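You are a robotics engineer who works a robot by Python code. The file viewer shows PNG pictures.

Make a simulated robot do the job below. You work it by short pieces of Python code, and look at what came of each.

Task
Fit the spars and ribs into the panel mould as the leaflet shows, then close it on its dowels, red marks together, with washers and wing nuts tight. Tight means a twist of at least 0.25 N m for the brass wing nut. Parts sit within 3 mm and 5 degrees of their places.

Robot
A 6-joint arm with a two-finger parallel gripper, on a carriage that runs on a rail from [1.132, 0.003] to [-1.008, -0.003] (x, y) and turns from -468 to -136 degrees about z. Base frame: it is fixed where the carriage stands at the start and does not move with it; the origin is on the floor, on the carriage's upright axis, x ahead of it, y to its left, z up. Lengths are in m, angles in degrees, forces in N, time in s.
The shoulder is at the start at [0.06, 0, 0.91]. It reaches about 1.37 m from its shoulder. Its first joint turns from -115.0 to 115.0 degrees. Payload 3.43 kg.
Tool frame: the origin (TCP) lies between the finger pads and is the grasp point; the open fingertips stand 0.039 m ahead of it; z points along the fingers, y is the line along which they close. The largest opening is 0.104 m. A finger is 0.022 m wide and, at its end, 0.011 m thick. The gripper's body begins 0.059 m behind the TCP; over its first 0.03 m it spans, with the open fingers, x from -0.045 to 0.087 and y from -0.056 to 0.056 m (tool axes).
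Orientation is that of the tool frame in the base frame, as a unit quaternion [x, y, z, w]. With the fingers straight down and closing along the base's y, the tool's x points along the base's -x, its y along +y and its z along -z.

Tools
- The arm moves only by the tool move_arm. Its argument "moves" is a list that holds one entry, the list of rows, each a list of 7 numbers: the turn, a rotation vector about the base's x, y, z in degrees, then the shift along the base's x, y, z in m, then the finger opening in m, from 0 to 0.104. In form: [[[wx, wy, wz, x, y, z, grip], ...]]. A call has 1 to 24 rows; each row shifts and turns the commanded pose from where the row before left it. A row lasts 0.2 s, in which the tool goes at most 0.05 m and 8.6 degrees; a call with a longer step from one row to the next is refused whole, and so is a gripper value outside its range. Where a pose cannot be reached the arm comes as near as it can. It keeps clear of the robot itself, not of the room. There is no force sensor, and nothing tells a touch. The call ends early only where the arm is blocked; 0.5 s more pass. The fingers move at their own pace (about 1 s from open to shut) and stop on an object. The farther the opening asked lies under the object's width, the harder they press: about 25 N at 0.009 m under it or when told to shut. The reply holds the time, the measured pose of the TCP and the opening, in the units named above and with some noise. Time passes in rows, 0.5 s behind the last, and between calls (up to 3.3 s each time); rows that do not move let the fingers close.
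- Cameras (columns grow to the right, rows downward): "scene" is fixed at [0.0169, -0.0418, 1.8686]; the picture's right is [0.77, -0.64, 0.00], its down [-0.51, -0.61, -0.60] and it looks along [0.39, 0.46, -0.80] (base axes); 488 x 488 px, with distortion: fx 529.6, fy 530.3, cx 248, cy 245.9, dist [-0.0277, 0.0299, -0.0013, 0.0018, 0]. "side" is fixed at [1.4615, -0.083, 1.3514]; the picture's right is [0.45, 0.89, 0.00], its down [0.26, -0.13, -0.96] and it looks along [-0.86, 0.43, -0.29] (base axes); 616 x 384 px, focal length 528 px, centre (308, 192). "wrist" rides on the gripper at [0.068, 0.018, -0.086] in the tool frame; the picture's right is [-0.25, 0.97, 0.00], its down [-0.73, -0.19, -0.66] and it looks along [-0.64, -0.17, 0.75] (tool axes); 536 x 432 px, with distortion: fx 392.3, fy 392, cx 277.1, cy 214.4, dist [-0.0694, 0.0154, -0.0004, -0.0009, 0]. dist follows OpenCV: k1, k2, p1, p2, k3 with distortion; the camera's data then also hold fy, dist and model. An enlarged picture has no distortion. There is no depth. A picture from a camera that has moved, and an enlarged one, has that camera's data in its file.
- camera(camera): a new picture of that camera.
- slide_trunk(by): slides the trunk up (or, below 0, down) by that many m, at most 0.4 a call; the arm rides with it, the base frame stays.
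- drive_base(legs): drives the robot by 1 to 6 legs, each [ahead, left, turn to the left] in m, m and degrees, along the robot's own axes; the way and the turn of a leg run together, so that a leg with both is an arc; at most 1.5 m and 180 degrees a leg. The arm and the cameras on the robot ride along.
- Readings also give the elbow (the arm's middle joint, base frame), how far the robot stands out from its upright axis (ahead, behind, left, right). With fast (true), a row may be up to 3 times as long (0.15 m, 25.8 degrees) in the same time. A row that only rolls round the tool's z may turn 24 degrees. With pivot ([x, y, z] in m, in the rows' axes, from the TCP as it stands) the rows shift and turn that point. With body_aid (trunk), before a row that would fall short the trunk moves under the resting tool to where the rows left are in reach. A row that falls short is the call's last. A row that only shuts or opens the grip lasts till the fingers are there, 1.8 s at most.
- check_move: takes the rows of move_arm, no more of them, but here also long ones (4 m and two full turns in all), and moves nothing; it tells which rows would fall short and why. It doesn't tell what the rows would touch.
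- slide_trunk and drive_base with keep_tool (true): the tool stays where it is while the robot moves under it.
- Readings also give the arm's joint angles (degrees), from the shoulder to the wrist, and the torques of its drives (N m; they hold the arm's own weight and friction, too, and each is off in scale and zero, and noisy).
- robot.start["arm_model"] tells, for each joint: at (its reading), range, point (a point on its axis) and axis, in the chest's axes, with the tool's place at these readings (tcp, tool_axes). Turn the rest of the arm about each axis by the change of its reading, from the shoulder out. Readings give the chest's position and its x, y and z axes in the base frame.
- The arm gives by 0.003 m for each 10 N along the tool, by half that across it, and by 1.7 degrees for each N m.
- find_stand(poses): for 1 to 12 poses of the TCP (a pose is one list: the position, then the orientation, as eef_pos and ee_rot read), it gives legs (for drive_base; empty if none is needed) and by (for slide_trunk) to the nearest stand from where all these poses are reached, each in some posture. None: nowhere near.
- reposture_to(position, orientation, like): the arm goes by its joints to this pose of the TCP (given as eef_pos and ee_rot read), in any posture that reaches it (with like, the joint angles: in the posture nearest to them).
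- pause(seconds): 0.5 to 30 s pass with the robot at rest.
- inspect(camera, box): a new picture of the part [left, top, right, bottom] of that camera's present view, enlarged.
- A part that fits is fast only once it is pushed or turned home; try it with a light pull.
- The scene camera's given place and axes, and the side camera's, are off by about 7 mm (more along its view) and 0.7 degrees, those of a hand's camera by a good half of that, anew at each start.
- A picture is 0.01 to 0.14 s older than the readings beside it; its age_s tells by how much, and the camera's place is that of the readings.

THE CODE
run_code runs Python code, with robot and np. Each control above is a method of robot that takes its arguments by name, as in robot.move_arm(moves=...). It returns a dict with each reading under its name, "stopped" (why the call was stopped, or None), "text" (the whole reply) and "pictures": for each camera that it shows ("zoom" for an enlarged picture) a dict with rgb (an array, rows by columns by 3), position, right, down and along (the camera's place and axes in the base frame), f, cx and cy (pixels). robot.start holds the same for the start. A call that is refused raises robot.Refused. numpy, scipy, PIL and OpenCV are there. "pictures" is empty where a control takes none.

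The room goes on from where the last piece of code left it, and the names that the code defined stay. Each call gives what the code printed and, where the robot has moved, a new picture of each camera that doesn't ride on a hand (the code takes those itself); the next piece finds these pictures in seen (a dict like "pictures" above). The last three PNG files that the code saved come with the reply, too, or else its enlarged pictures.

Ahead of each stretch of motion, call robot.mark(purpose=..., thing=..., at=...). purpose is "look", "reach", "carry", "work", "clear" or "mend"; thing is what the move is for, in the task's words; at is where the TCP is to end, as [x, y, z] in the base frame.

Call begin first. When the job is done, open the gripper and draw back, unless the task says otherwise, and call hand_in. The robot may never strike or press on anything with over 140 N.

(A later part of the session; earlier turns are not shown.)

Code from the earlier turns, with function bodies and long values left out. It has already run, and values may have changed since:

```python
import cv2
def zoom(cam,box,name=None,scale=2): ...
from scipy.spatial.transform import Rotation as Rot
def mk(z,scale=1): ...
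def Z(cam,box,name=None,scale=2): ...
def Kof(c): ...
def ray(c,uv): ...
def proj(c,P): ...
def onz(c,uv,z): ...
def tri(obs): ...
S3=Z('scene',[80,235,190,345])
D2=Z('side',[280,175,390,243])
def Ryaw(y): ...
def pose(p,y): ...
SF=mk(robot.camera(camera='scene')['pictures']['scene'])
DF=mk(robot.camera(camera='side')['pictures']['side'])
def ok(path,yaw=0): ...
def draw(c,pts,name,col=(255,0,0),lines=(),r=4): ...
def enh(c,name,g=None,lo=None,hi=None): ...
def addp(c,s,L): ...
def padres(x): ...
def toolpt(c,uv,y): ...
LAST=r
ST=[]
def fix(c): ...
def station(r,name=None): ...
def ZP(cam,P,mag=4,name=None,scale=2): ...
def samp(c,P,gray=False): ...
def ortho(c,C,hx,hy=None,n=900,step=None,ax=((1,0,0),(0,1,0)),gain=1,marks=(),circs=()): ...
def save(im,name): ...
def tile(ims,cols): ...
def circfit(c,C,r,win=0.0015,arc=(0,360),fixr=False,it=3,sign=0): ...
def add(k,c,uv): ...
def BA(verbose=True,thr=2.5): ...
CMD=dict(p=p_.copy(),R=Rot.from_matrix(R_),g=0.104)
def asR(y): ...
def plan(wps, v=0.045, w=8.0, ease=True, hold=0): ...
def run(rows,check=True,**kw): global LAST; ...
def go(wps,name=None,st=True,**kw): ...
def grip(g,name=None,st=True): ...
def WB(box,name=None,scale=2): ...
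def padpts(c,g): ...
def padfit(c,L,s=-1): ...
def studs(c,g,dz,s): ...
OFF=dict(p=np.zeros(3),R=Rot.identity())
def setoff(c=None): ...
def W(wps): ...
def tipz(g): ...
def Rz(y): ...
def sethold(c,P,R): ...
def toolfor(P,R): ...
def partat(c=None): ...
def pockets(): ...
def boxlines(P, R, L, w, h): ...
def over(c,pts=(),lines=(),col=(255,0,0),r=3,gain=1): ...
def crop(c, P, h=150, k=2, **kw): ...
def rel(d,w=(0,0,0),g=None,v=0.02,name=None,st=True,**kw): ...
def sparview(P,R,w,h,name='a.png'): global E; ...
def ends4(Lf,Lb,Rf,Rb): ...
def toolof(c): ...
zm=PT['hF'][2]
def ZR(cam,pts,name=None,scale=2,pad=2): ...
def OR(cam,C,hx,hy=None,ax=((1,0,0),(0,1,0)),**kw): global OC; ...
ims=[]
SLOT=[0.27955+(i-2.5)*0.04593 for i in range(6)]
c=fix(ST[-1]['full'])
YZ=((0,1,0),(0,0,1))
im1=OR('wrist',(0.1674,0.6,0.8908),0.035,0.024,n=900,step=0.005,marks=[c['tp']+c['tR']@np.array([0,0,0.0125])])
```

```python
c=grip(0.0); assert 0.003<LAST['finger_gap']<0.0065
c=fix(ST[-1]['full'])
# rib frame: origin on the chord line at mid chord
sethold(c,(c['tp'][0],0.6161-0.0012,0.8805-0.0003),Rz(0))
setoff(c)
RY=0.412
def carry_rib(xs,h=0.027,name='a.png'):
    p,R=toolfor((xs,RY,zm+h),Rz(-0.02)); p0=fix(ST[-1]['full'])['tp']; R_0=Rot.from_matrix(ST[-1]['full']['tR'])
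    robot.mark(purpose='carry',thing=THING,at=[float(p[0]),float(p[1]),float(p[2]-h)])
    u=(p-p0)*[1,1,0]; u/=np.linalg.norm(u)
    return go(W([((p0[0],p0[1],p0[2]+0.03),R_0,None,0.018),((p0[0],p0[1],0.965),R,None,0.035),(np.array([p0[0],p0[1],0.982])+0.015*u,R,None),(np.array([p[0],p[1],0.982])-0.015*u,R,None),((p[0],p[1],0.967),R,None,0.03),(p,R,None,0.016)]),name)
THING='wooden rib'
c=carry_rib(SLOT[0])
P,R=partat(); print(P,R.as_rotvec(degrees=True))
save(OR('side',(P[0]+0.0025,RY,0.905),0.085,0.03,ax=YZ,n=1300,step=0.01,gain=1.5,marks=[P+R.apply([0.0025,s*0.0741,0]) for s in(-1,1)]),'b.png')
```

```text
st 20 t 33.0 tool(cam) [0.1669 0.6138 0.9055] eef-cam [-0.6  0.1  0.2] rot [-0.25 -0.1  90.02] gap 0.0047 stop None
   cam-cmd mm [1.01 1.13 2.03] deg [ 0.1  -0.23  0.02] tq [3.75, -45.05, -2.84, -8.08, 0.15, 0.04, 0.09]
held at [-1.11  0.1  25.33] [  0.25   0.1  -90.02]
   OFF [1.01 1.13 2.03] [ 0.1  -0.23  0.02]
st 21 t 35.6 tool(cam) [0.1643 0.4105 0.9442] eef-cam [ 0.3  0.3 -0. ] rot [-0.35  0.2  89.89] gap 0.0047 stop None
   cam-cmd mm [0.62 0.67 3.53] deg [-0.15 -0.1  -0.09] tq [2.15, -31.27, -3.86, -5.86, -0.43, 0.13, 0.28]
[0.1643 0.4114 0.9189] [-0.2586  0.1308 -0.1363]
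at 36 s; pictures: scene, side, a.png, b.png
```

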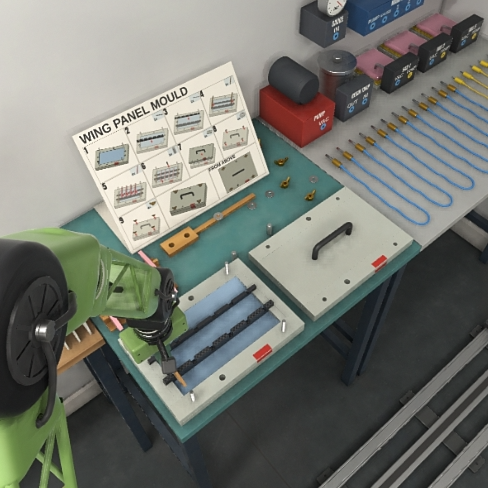

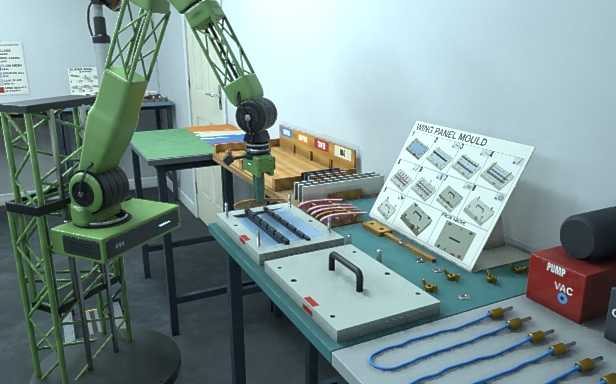

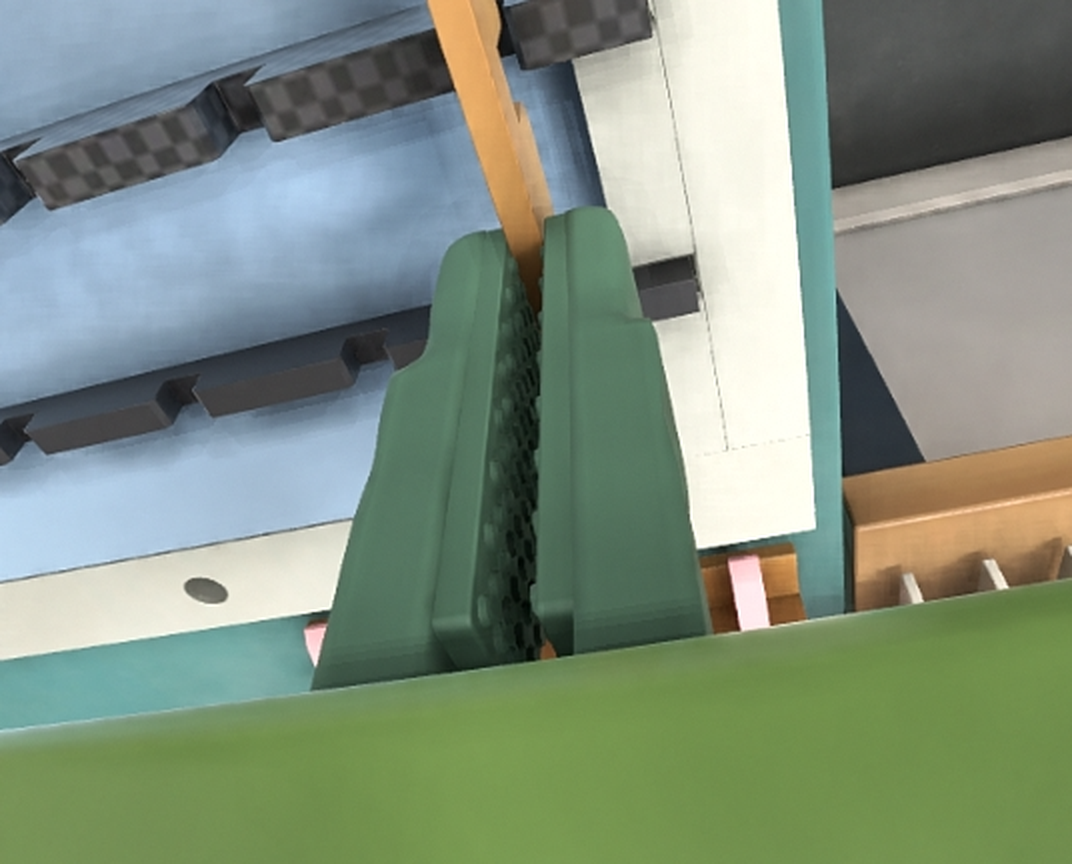

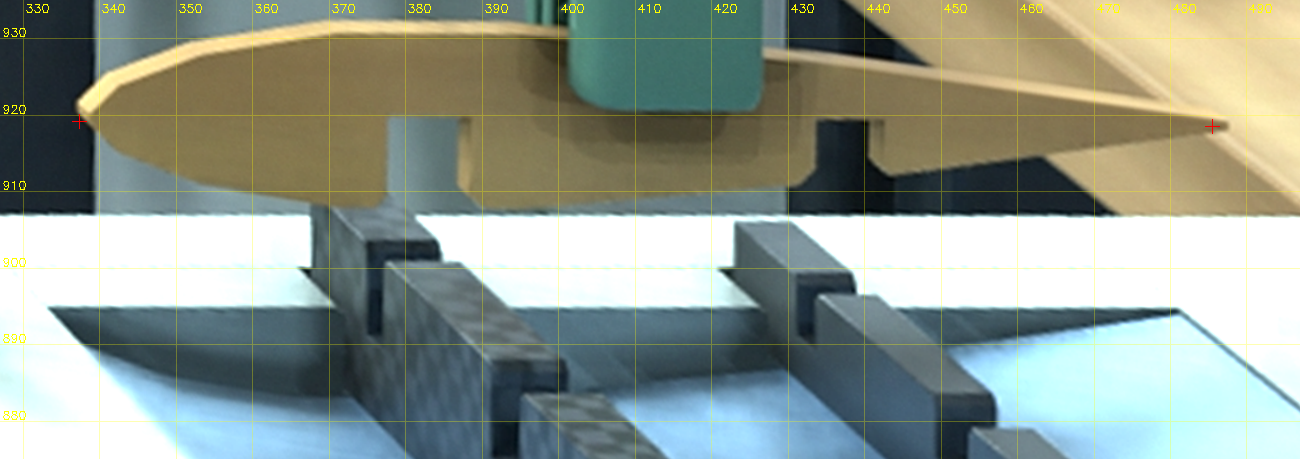

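```python
ZF=zm+0.0108; ZRr=zm+0.0069; YF=0.38175; YR=0.4370
def slotmarks(y,z,w): return [(x+s*((0.0029 if i in(0,5) else 0.0049)+0.0012),y+t*w/2,z) for i,x in enumerate(SLOT) for s in(-1,1) for t in(-1,1)]+[(0.27955+s*0.1389,y+t*w/2,z) for s in(-1,1) for t in(-1,1)]
def ribcheck(xs,ztop,name='a.png',th=0.005):
    c=fix(ST[-1]['full']); P,R=partat()
    a=OR('wrist',(xs+0.015,YF,ZF),0.045,0.008,n=1200,step=0.005,gain=1.4,marks=slotmarks(YF,ZF,0.0098))
    b=OR('wrist',(xs+0.015,YR,ZRr),0.045,0.008,n=1200,step=0.005,gain=1.4,marks=slotmarks(YR,ZRr,0.0078))
    d=OR('wrist',(xs+0.015,0.385,ztop),0.045,0.014,n=1200,step=0.005,marks=[P+R.apply([s*th/2,y,0.011]) for s in(-1,1) for y in(-0.036,-0.026,-0.016)])
    save(tile([b,a,d],1),name)
ribcheck(SLOT[0],0.9305)
```

```text
at 36 s; pictures: a.png
```

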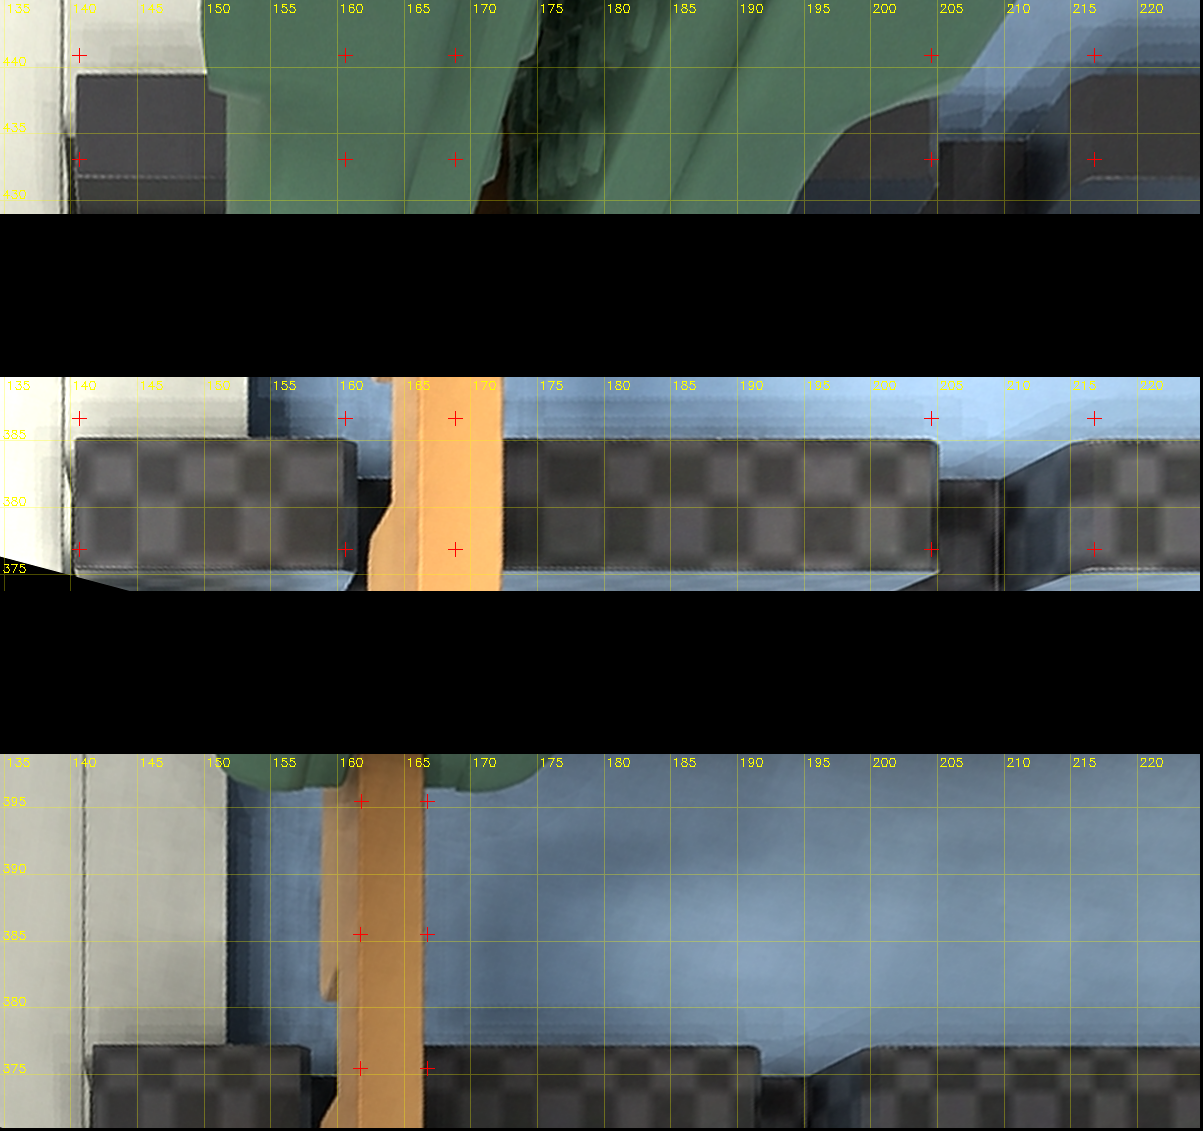

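```python
def insert(dx,dy,w,dz,dz1=-4.0,v=0.006,name=None):
    R=Rot.from_rotvec(w,degrees=True)*CMD['R']; p=CMD['p']
    return go([(p+np.array([dx,dy,dz1])/1000,R,None,0.004),(p+np.array([dx,dy,dz])/1000,R,None,v)],name)
c=insert(0.4,-1.4,(0.45,0,0.1),-30.2,name='a.png')
def ribside(xs,th,name='b.png',z=0.895):
    save(OR('side',(xs+th/2,RY,z),0.085,0.02,ax=YZ,n=1300,step=0.01,gain=1.5,marks=[(xs+th/2,RY+s*0.0742,zm) for s in(-1,1)]),name)
ribside(SLOT[0],0.005)
```

```text
st 22 t 37.2 tool(cam) [0.1648 0.4091 0.9154] eef-cam [0.4 0.5 0.1] rot [ 0.2  -0.27 90.01] gap 0.0047 stop None
   cam-cmd mm [0.66 0.73 4.96] deg [ 0.05 -0.05 -0.07] tq [2.78, -26.26, -1.33, -3.4, 0.34, 0.12, 0.35]
at 37 s; pictures: scene, side, a.png, b.png
```

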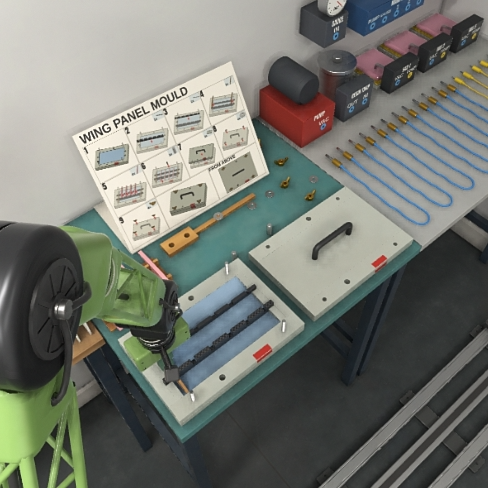

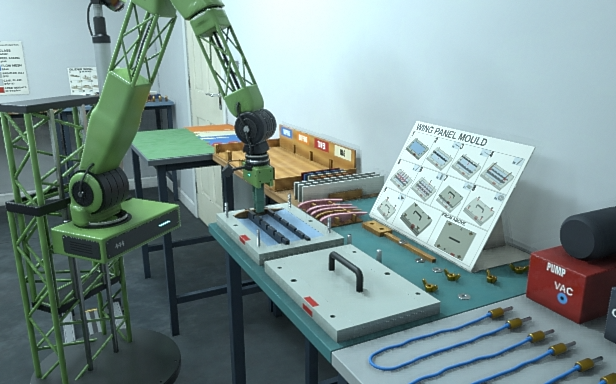

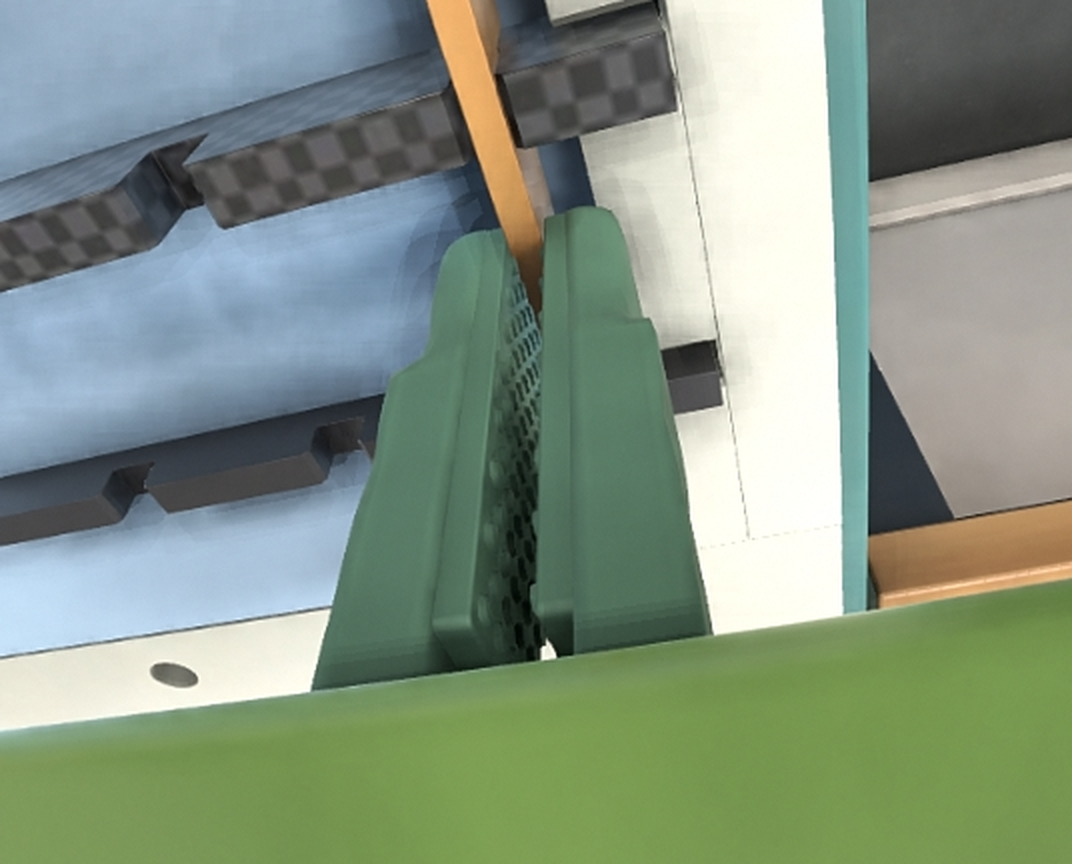

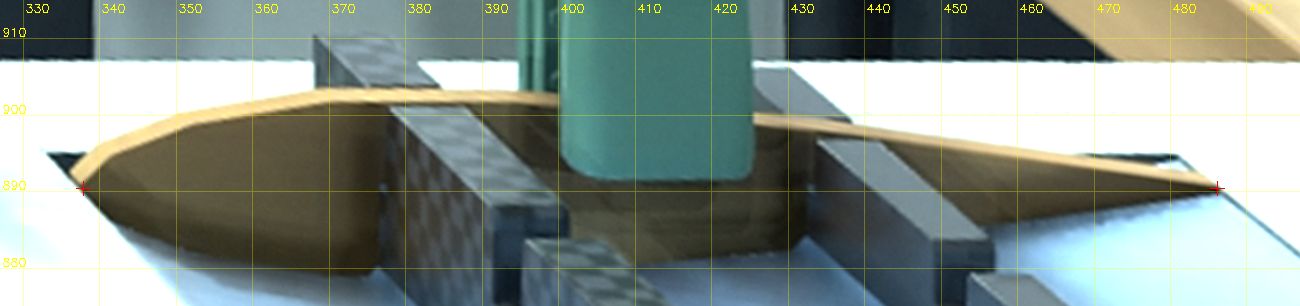

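```python
def ribx(x0,th,ztop=0.8912,ys=(0.589,0.596)):
    c=ZR('wrist',[(x0+a*0.012,y,ztop) for a in(-1,1) for y in(ys[0]-0.004,ys[1]+0.004)])
    xs=np.arange(x0-0.011,x0+0.011,0.00005); Y=np.linspace(*ys,30)
    P=np.stack(list(np.meshgrid(xs,Y))+[np.full((30,len(xs)),ztop)],-1)
    I=samp(c,P).mean(0); g=np.gradient(cv2.GaussianBlur(I.sum(1)[None],(0,0),2)[0]); n=int(round(th/0.00005))
    best=max(((g[i]-g[i+m],i,m) for m in range(n-8,n+9) for i in range(len(xs)-m)))
    return xs[best[1]]+best[2]*0.000025,best[2]*0.00005,(g[best[1]],g[best[1]+best[2]])
def goto_rib(x,th,g,zg):
    global PICK
    PICK=dict(x=x,th=th,g=g,zg=zg)
    p0=fix(ST[-1]['full'])['tp']
    robot.mark(purpose='clear',thing=THING,at=[float(p0[0]),float(p0[1]),0.965])
    grip(g,st=False)
    robot.mark(purpose='reach',thing=NEXT,at=[x,0.614,zg])
    q=np.array([x,PICK.get('y',GY),0.925]); u=(q-p0)*[1,1,0]; u/=np.linalg.norm(u)
    c=go(W([((p0[0],p0[1],0.945),90,None,0.025),(np.array([p0[0],p0[1],0.97])+0.015*u,90,None),(np.array([q[0],q[1],0.97])-0.015*u,90,None),((q[0],q[1],0.955),90,None,0.03),(q,90,None,0.018)]))
    c=fix(c); xr=ribx(x,th); print('rib',xr,'tool',c['tp']); PICK['dx']=(xr[0]-(c['tp']+c['tR']@np.array([0,0,0.034]))[0])*1000; print('dx',PICK['dx'])
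    save(OR('wrist',(x,0.6,0.8912),0.035,0.024,n=700,step=0.005,marks=[(xr[0]+s*th/2,0.592,0.8912) for s in(-1,1)]),'a.png')
GY=0.614; NEXT='wooden rib'
OFF['p']=np.array([0.0008,0.0009,0.0015]); OFF['R']=Rot.from_rotvec([0.2,-0.05,0],degrees=True)
goto_rib(0.2510,0.005,0.014,0.9035)
```

```text
st 23 t 40.2 tool(cam) [0.2511 0.6138 0.9236] eef-cam [ 0.   0.5 -0.5] rot [ 0.09  0.36 89.93] gap 0.0139 stop None
   cam-cmd mm [0.88 0.71 0.1 ] deg [ 0.03  0.23 -0.07] tq [2.05, -46.95, 0.37, -7.07, -0.08, -0.24, 0.26]
rib (np.float64(0.2507499999999991), 0.0049, (np.float32(20.144455), np.float32(-47.268562))) tool [0.2511 0.6138 0.9236]
dx -0.15700606141294537
at 40 s; pictures: scene, side, a.png
```

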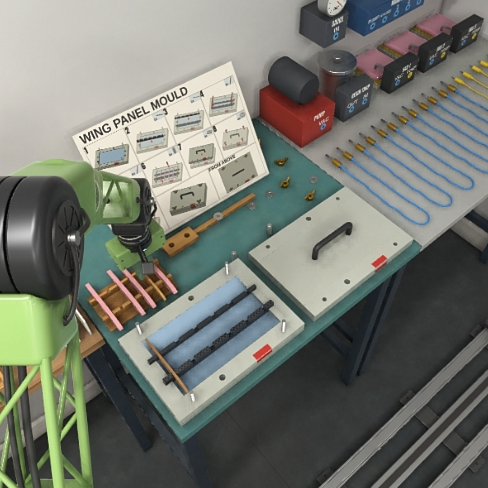

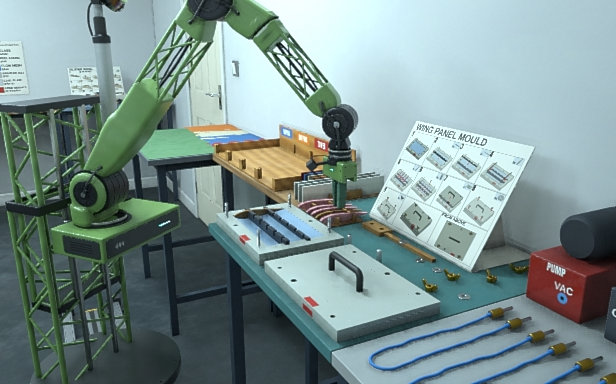

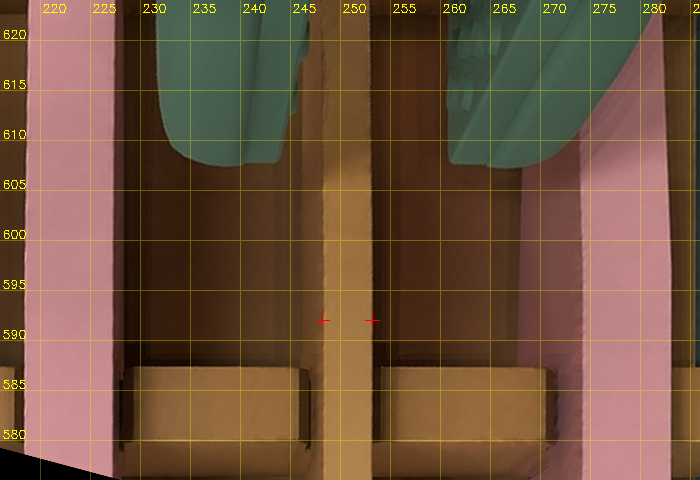

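```python
def pick_rib(gc):
    c0=fix(ST[-1]['full'])
    c=rel((PICK['dx'],0,(PICK['zg']-c0['tp'][2])*1000),v=0.011); c=fix(c)
    xr=ribx(PICK['x'],PICK['th'],ys=(0.589,0.594)); dx=(xr[0]-(c['tp']+c['tR']@np.array([0,0,0.012]))[0])*1000; print('rib',xr,'dx',dx)
    assert abs(dx)<1.3 and abs(xr[1]-PICK['th'])<0.0004
    c=grip(gc); assert abs(LAST['finger_gap']-PICK['th'])<0.002
    c=fix(c); sethold(c,(c['tp'][0],0.6161-0.0006,0.8805),Rz(0)); setoff(c)
def hovercheck(xs,th):
    P,R=partat(); print('part',P,R.as_rotvec(degrees=True))
    s=OR('side',(xs+th/2,RY,0.913),0.085,0.02,ax=YZ,n=1200,step=0.01,gain=1.5,marks=[(xs+th/2,y,P[2]) for y in(YF-.0054,YF+.0054,YR-.0045,YR+.0045,RY-.0742,RY+.0742)])
    a=OR('wrist',(xs,YF,ZF),0.06,0.008,n=1200,step=0.005,gain=1.4,marks=slotmarks(YF,ZF,0.0098))
    b=OR('wrist',(xs,YR,ZRr),0.06,0.008,n=1200,step=0.005,gain=1.4,marks=slotmarks(YR,ZRr,0.0078))
    xr=ribx(P[0],th,ztop=P[2]+0.011,ys=(0.392,0.396)); print('rib x in wrist frame',xr,'minus slot',(xr[0]-xs)*1000)
    save(tile([s[:],np.vstack([b,a])],1),'a.png')
pick_rib(0.0)
c=carry_rib(SLOT[5],name=None)
hovercheck(SLOT[5],0.005)
```

```text
st 24 t 41.0 tool(cam) [0.2516 0.6137 0.9038] eef-cam [-0.3 -0.1  0.7] rot [ 0.16  0.12 90.03] gap 0.0139 stop None
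   cam-cmd mm [1.55 0.58 0.44] deg [0.23 0.13 0.03] tq [2.68, -47.66, -0.44, -8.3, 0.02, 0.08, 0.28]
rib (np.float64(0.251324999999999), 0.00485, (np.float32(23.186508), np.float32(-52.159485))) dx -0.23151968733736705
st 25 t 41.5 tool(cam) [0.2515 0.6135 0.9042] eef-cam [-0.   0.1  0.1] rot [-0.14  0.22 89.97] gap 0.0053 stop None
   cam-cmd mm [1.49 0.37 0.76] deg [-0.03  0.   -0.03] tq [2.52, -49.44, -0.46, -8.61, -0.29, 0.08, 0.24]
held at [-2.12 -0.02 23.65] [  0.14  -0.22 -89.97]
   OFF [1.49 0.37 0.76] [-0.03  0.   -0.03]
st 26 t 44.4 tool(cam) [0.3954 0.4108 0.9426] eef-cam [ 0.1  0.2 -0.2] rot [-0.16  0.34 90.  ] gap 0.005 stop None
   cam-cmd mm [2.52 1.16 2.37] deg [-0.12  0.07  0.02] tq [3.02, -46.06, -2.49, -7.96, -0.02, 0.15, 0.26]
part [0.3954 0.4128 0.919 ] [-0.0863  0.0634  0.0319]
rib x in wrist frame (np.float64(0.3999846165529465), 0.0048000000000000004, (np.float32(19.885544), np.float32(-1.2207489))) minus slot 5.60961655294645
at 44 s; pictures: scene, side, a.png
```

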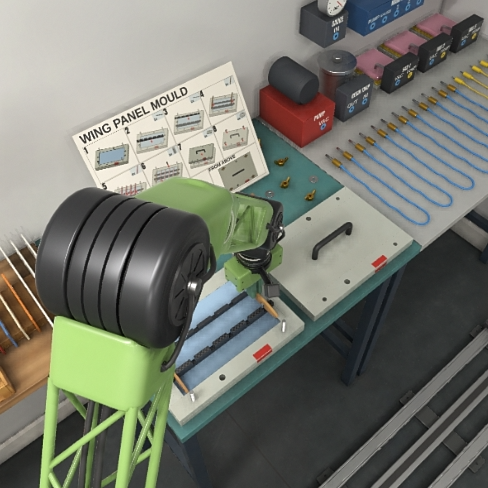

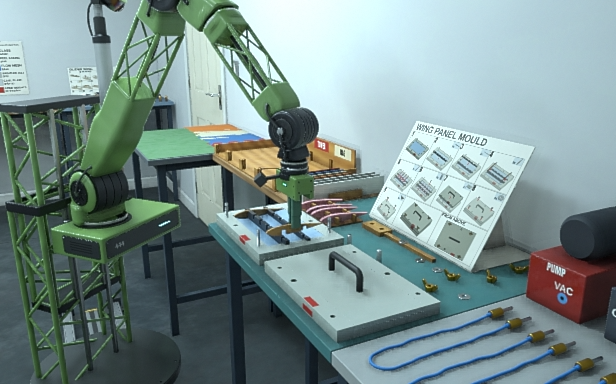

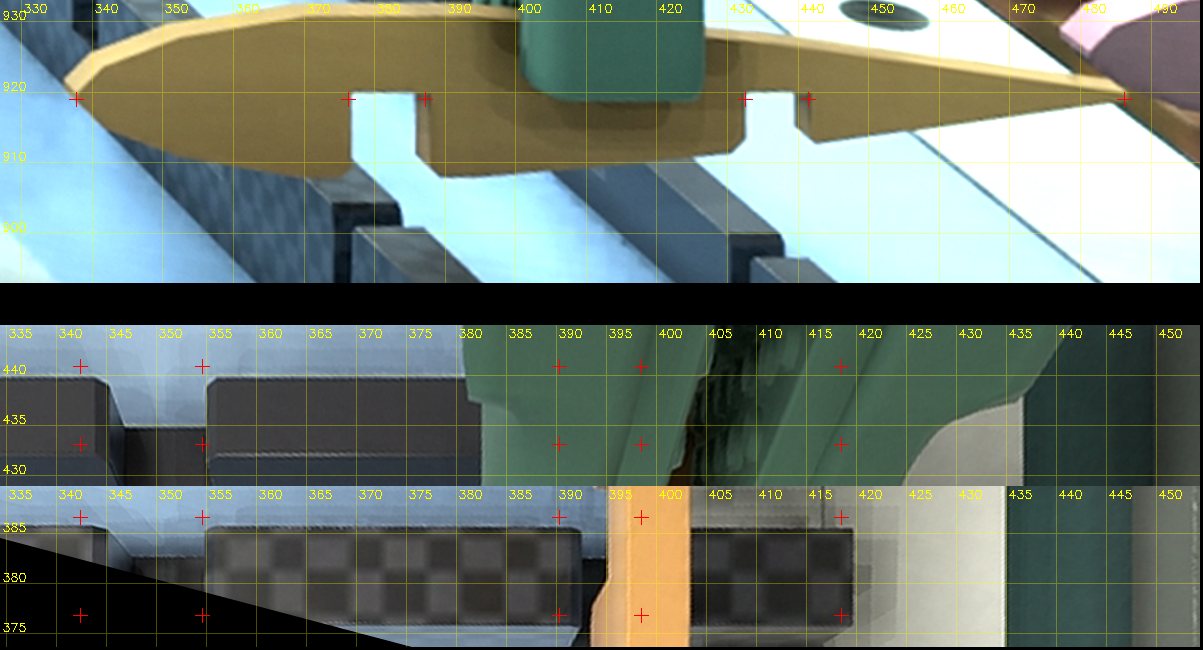

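```python
c=insert(0.4,-0.5,(0.15,0,0),-30.4)
ribside(SLOT[5],0.005)
```

```text
st 27 t 45.9 tool(cam) [0.3941 0.409  0.9141] eef-cam [-0.6  0.7  0. ] rot [-0.27  0.19 90.02] gap 0.005 stop None
   cam-cmd mm [ 0.84 -0.07  4.21] deg [-0.24 -0.1   0.04] tq [4.25, -40.54, -0.31, -6.24, -0.16, 0.39, 0.29]
at 46 s; pictures: scene, side, b.png
```

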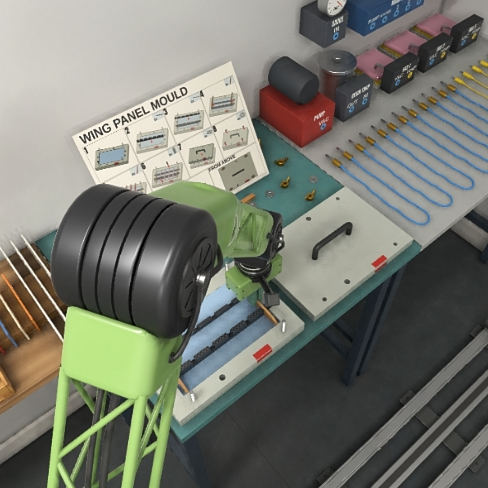

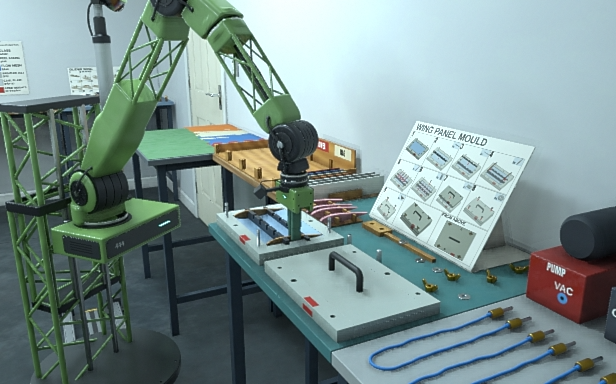

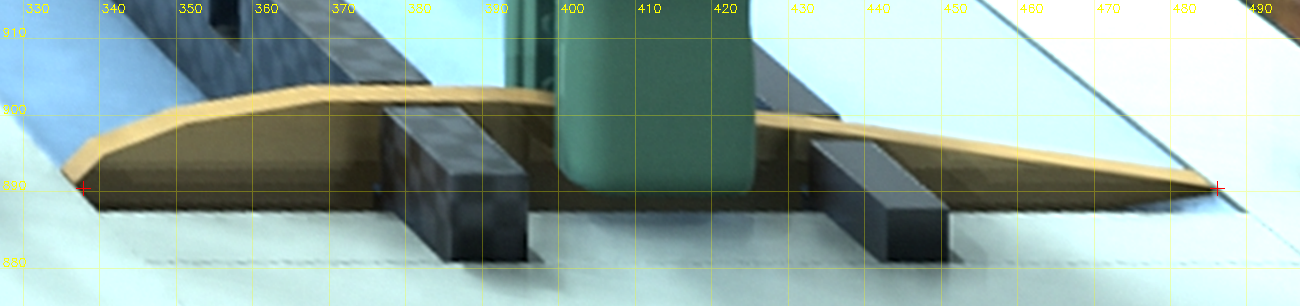

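```python
def goto_rib(x,th,g,zg,grel=None,y=0.614):
    global PICK,THING
    PICK=dict(x=x,th=th,g=g,zg=zg)
    p0=fix(ST[-1]['full'])['tp']
    robot.mark(purpose='clear',thing=THING,at=[float(p0[0]),float(p0[1]),0.965])
    grip(grel or g,st=False); THING=NEXT
    robot.mark(purpose='reach',thing=NEXT,at=[x,y,zg])
    q=np.array([x,y,0.925]); u=(q-p0)*[1,1,0]; u/=np.linalg.norm(u)
    c=go(W([((p0[0],p0[1],0.945),90,None,0.025),(np.array([p0[0],p0[1],0.97])+0.015*u,90,g),(np.array([q[0],q[1],0.97])-0.015*u,90,None),((q[0],q[1],0.955),90,None,0.03),(q,90,None,0.018)]))
    c=fix(c); xr=ribx(x,th); print('rib',xr,'tool',c['tp']); PICK['dx']=(xr[0]-(c['tp']+c['tR']@np.array([0,0,0.034]))[0])*1000; print('dx',PICK['dx'])
    save(OR('wrist',(x,0.6,0.8912),0.035,0.024,n=700,step=0.005,marks=[(xr[0]+s*th/2,0.592,0.8912) for s in(-1,1)]),'a.png')
NEXT='pink rib'
OFF['p']=np.array([0.0012,0.0009,0.001]); OFF['R']=Rot.from_rotvec([0.1,0.1,0],degrees=True)
goto_rib(0.2790,0.009,0.018,0.900,grel=0.011)
```

```text
st 28 t 48.9 tool(cam) [0.2787 0.6129 0.9261] eef-cam [ 0.2 -0.2 -0.4] rot [-0.22  0.24 89.98] gap 0.0179 stop None
   cam-cmd mm [ 0.9  -0.17  2.08] deg [-0.19  0.11 -0.02] tq [3.26, -49.86, 1.63, -8.21, 0.05, 0.04, 0.54]
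rib (np.float64(0.27869999999999934), 0.0089, (np.float32(21.797852), np.float32(-62.07083))) tool [0.2787 0.6129 0.9261]
dx 0.00387275228719286
at 49 s; pictures: scene, side, a.png
```

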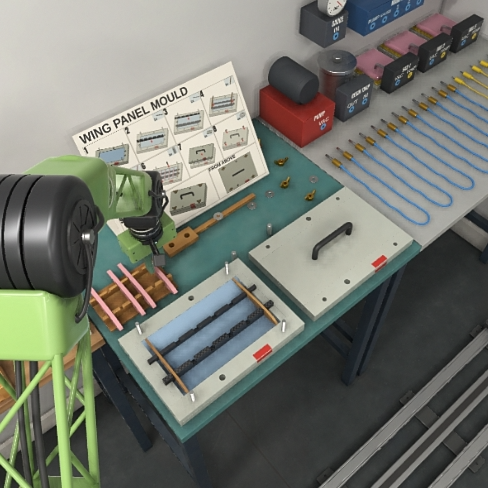

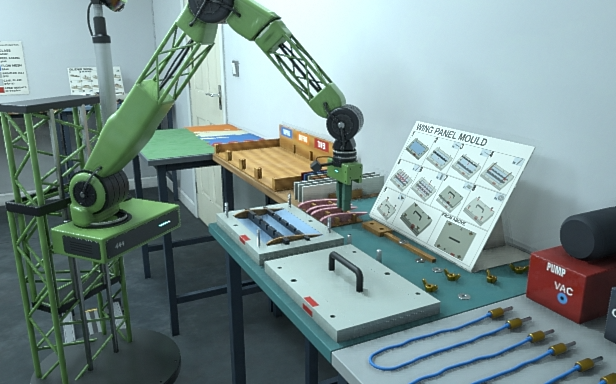

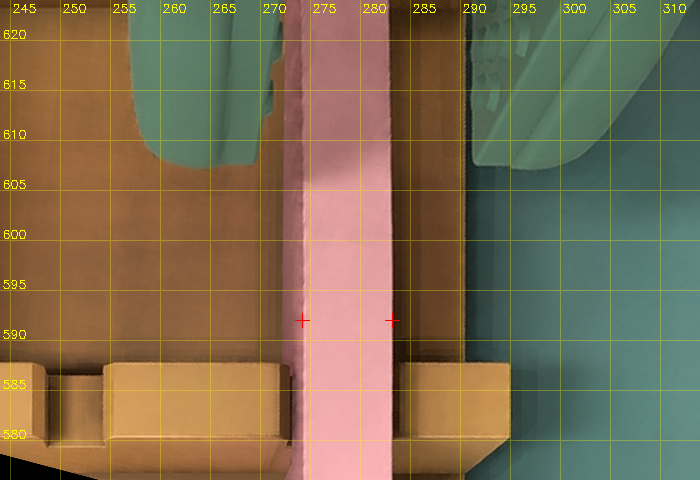

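```python
def hovercheck(xs,th):
    P,R=partat(); print('part',P,R.as_rotvec(degrees=True),'part minus slot',((P-[xs,RY,zm])*1000).round(2))
    s=OR('side',(xs+th/2,RY,0.913),0.085,0.02,ax=YZ,n=1200,step=0.01,gain=1.5,marks=[(xs+th/2,y,P[2]) for y in(YF-.0054,YF+.0054,YR-.0045,YR+.0045,RY-.0742,RY+.0742)])
    a=OR('wrist',(xs,YF,ZF),0.06,0.008,n=1200,step=0.005,gain=1.4,marks=slotmarks(YF,ZF,0.0098))
    b=OR('wrist',(xs,YR,ZRr),0.06,0.008,n=1200,step=0.005,gain=1.4,marks=slotmarks(YR,ZRr,0.0078))
    save(tile([s[:],np.vstack([b,a])],1),'a.png')
pick_rib(0.003)
c=carry_rib(SLOT[4],name=None)
hovercheck(SLOT[4],0.009)
```

```text
st 29 t 50.1 tool(cam) [0.2777 0.6127 0.9005] eef-cam [ 0.1 -0.  -0.1] rot [-0.24  0.3  89.97] gap 0.0179 stop None
   cam-cmd mm [-0.11 -0.36  2.57] deg [-0.24  0.13 -0.03] tq [3.72, -48.63, -0.95, -9.74, 0.0, -0.02, 0.1]
rib (np.float64(0.27787499999999943), 0.00895, (np.float32(25.918411), np.float32(-68.370865))) dx 0.19309772677894577
st 30 t 50.9 tool(cam) [0.2777 0.6127 0.9005] eef-cam [ 0.1 -0.  -0.1] rot [-0.24  0.3  89.98] gap 0.0092 stop None
   cam-cmd mm [-0.11 -0.36  2.57] deg [-0.24  0.13 -0.02] tq [2.28, -48.75, -0.31, -9.39, 0.01, 0.16, 0.38]
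held at [-2.88 -0.01 19.98] [  0.24  -0.3  -89.98]
   OFF [-0.11 -0.36  2.57] [-0.24  0.13 -0.02]
st 31 t 53.5 tool(cam) [0.3491 0.4092 0.9353] eef-cam [-0.   0.5  0.3] rot [-0.22  0.1  90.03] gap 0.009 stop None
   cam-cmd mm [ 0.58 -0.45  0.54] deg [-0.1   0.02  0.05] tq [3.14, -42.41, -0.85, -7.3, -0.36, 0.24, -0.03]
part [0.3492 0.412  0.9154] [ 0.1436 -0.1113  0.0544] part minus slot [ 0.73 -0.03 24.98]
at 54 s; pictures: scene, side, a.png
```

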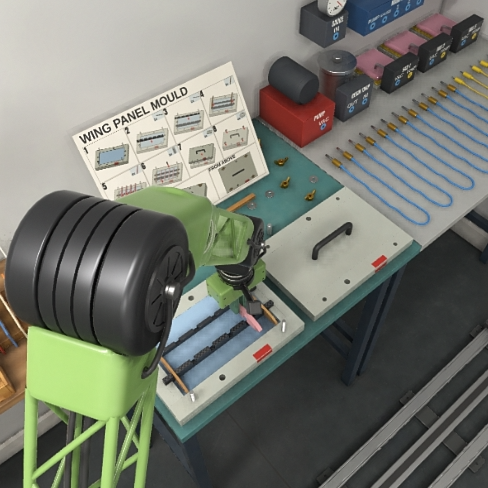

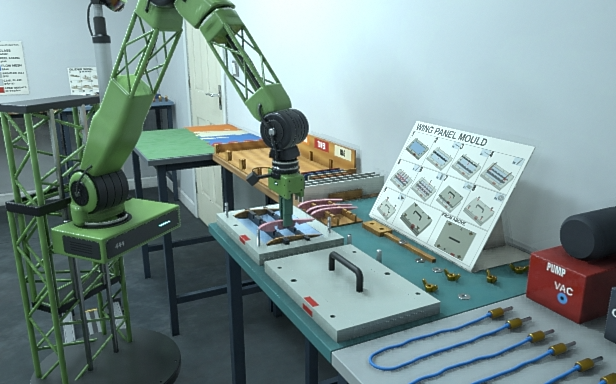

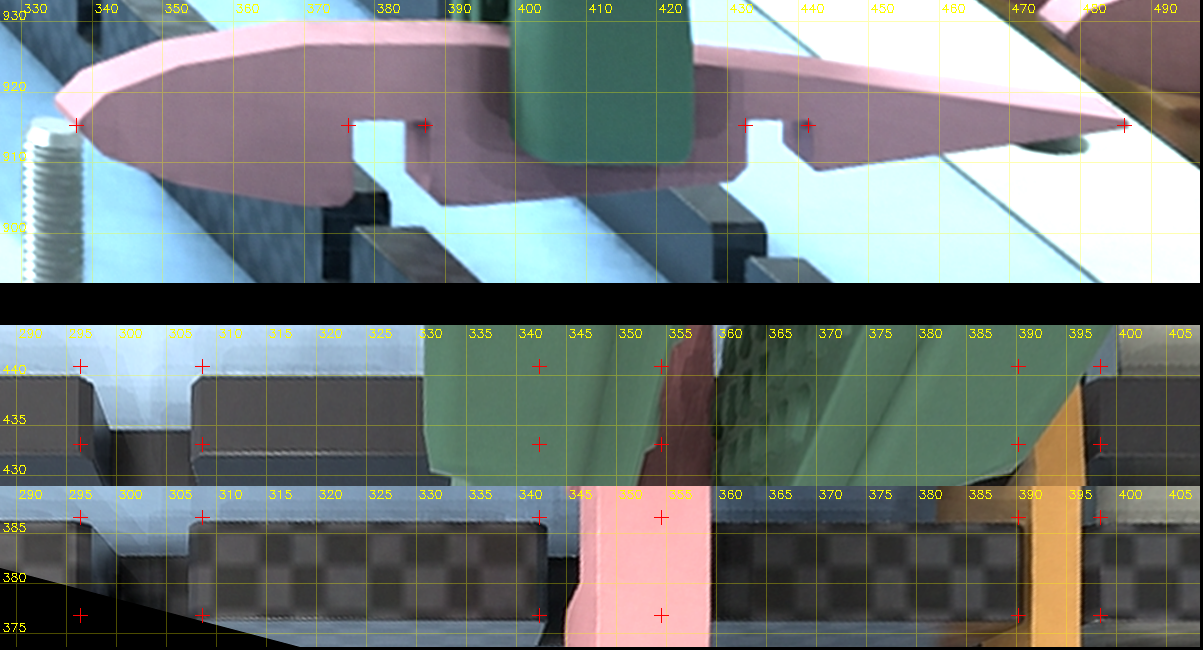

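```python
c=insert(-0.8,0,(0,0,0),-26.6,dz1=-2.0)
ribside(SLOT[4],0.009)
```

```text
st 32 t 54.9 tool(cam) [0.3492 0.4075 0.91  ] eef-cam [-0.2  1.  -0.1] rot [-0.2   0.16 89.96] gap 0.009 stop None
   cam-cmd mm [ 1.48 -2.13  1.77] deg [-0.13  0.08 -0.02] tq [1.9, -38.58, -0.89, -6.87, 0.05, -0.36, 0.46]
at 55 s; pictures: scene, side, b.png
```

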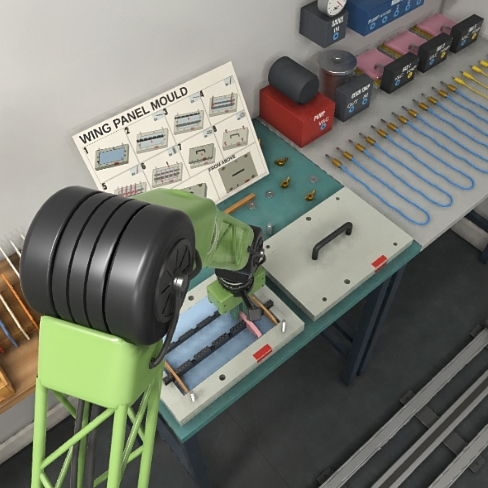

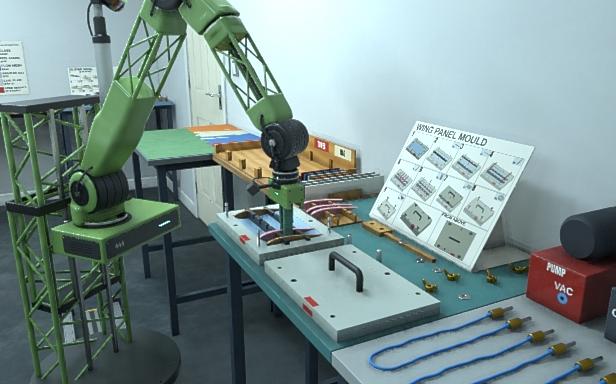

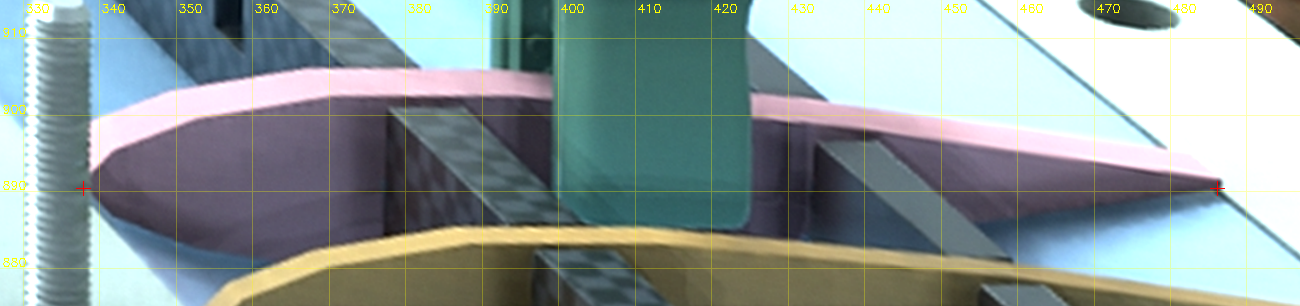

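```python
OFF['p']=np.array([0.0008,0.0002,0.0014]); OFF['R']=Rot.from_rotvec([-0.1,0.1,0],degrees=True)
goto_rib(0.2230,0.009,0.018,0.900)
ribside(SLOT[4],0.009)
```

```text
st 33 t 58.3 tool(cam) [0.2218 0.6145 0.9256] eef-cam [-0.1  1.1 -0.2] rot [-0.16 -0.03 90.02] gap 0.0182 stop None
   cam-cmd mm [-0.37  0.74  1.97] deg [-0.18 -0.02  0.02] tq [2.87, -46.31, -0.31, -8.04, -0.09, 0.06, 0.36]
rib (np.float64(0.22269999999999932), 0.0089, (np.float32(31.513092), np.float32(-62.83468))) tool [0.2218 0.6145 0.9256]
dx 0.7947469198305857
at 58 s; pictures: scene, side, a.png, b.png
```

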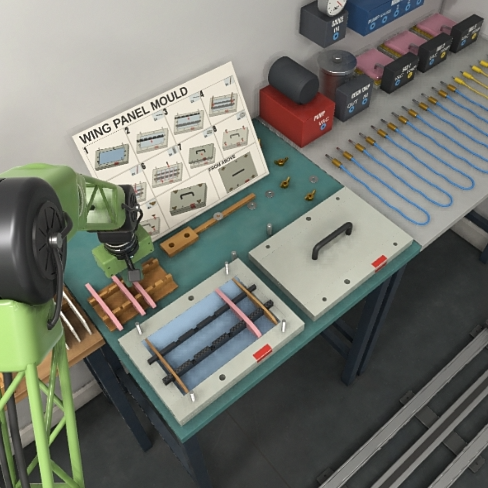

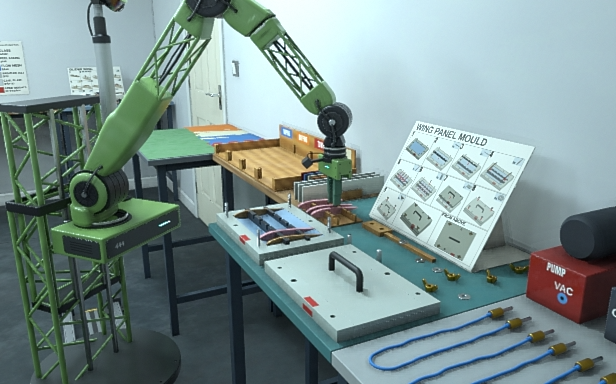

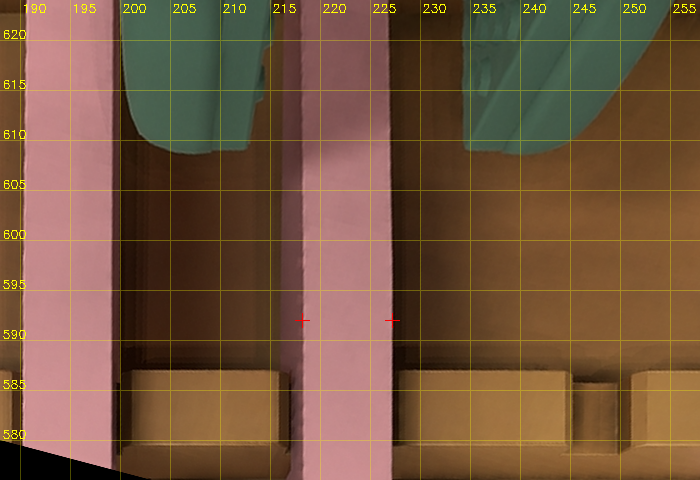

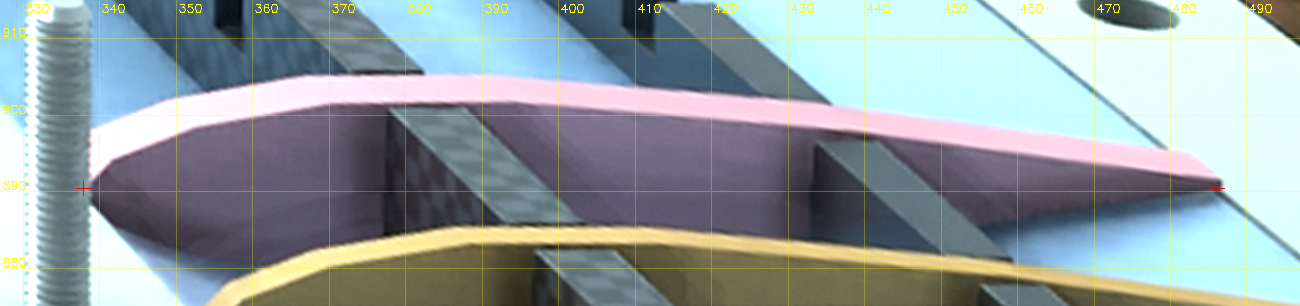

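```python
pick_rib(0.003)
c=carry_rib(SLOT[3],name=None)
hovercheck(SLOT[3],0.009)
```

```text
st 34 t 59.6 tool(cam) [0.2232 0.6137 0.8984] eef-cam [-0.6 -0.1 -0.3] rot [-0.17  0.1  90.04] gap 0.0182 stop None
   cam-cmd mm [ 0.17 -0.07  0.32] deg [-0.27  0.05  0.04] tq [1.51, -47.04, -0.65, -8.81, 0.05, 0.26, 0.5]
rib (np.float64(0.22222499999999934), 0.00875, (np.float32(28.963394), np.float32(-59.818024))) dx -0.9444432136754832
st 35 t 60.1 tool(cam) [0.2231 0.6136 0.8982] eef-cam [-0.6 -0.1 -0.3] rot [-0.17  0.1  90.04] gap 0.0093 stop None
   cam-cmd mm [ 0.07 -0.18  0.17] deg [-0.28  0.05  0.04] tq [3.22, -47.19, -1.27, -6.01, -0.26, 0.28, 0.24]
held at [-1.93  0.01 17.7 ] [  0.17  -0.1  -90.04]
   OFF [ 0.07 -0.18  0.17] [-0.28  0.05  0.04]
st 36 t 62.8 tool(cam) [0.3022 0.4108 0.9366] eef-cam [-0.2  0.6 -0.2] rot [ 0.03 -0.1  90.11] gap 0.0085 stop None
   cam-cmd mm [-0.28  0.53  1.65] deg [-0.02  0.05  0.13] tq [3.18, -41.17, -2.43, -8.64, -0.16, 0.13, 0.48]
part [0.3022 0.4128 0.9189] [ 0.2565 -0.0025  0.0702] part minus slot [-0.35  0.78 28.48]
at 63 s; pictures: scene, side, a.png
```

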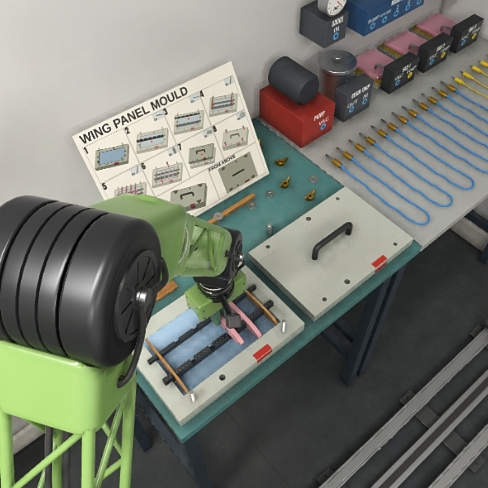

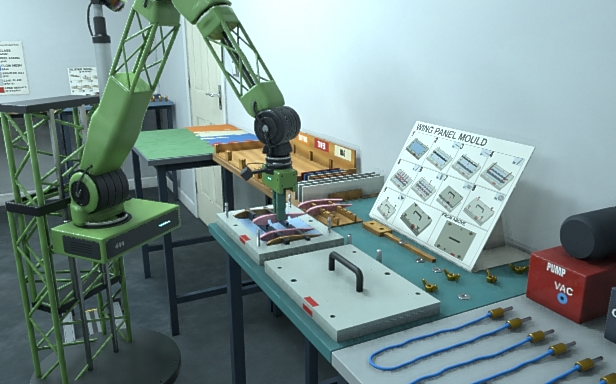

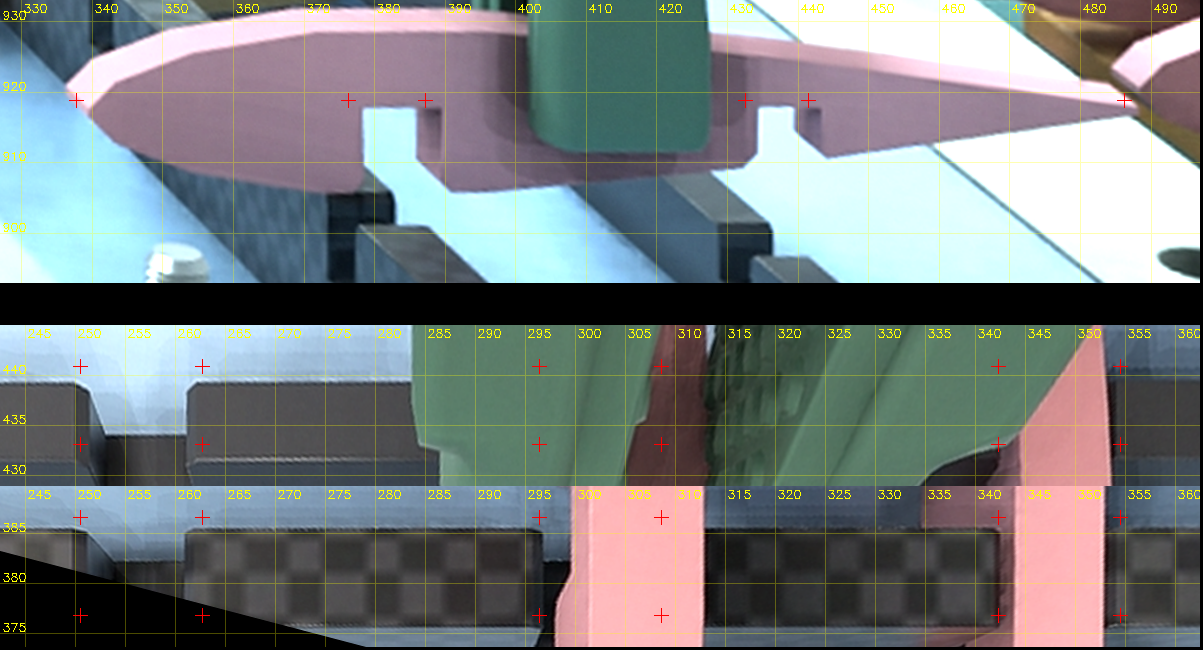

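```python
c=insert(-0.25,-1.9,(-0.15,0,-0.05),-28.8,dz1=-2.0)
ribside(SLOT[3],0.009)
```

```text
st 37 t 64.4 tool(cam) [0.3022 0.4089 0.9081] eef-cam [-0.3  0.8  0.5] rot [ 0.06 -0.07 90.  ] gap 0.0085 stop None
   cam-cmd mm [0.   0.46 2.04] deg [0.13 0.09 0.07] tq [3.16, -32.71, -1.33, -4.91, -0.14, 0.35, 0.2]
at 64 s; pictures: scene, side, b.png
```

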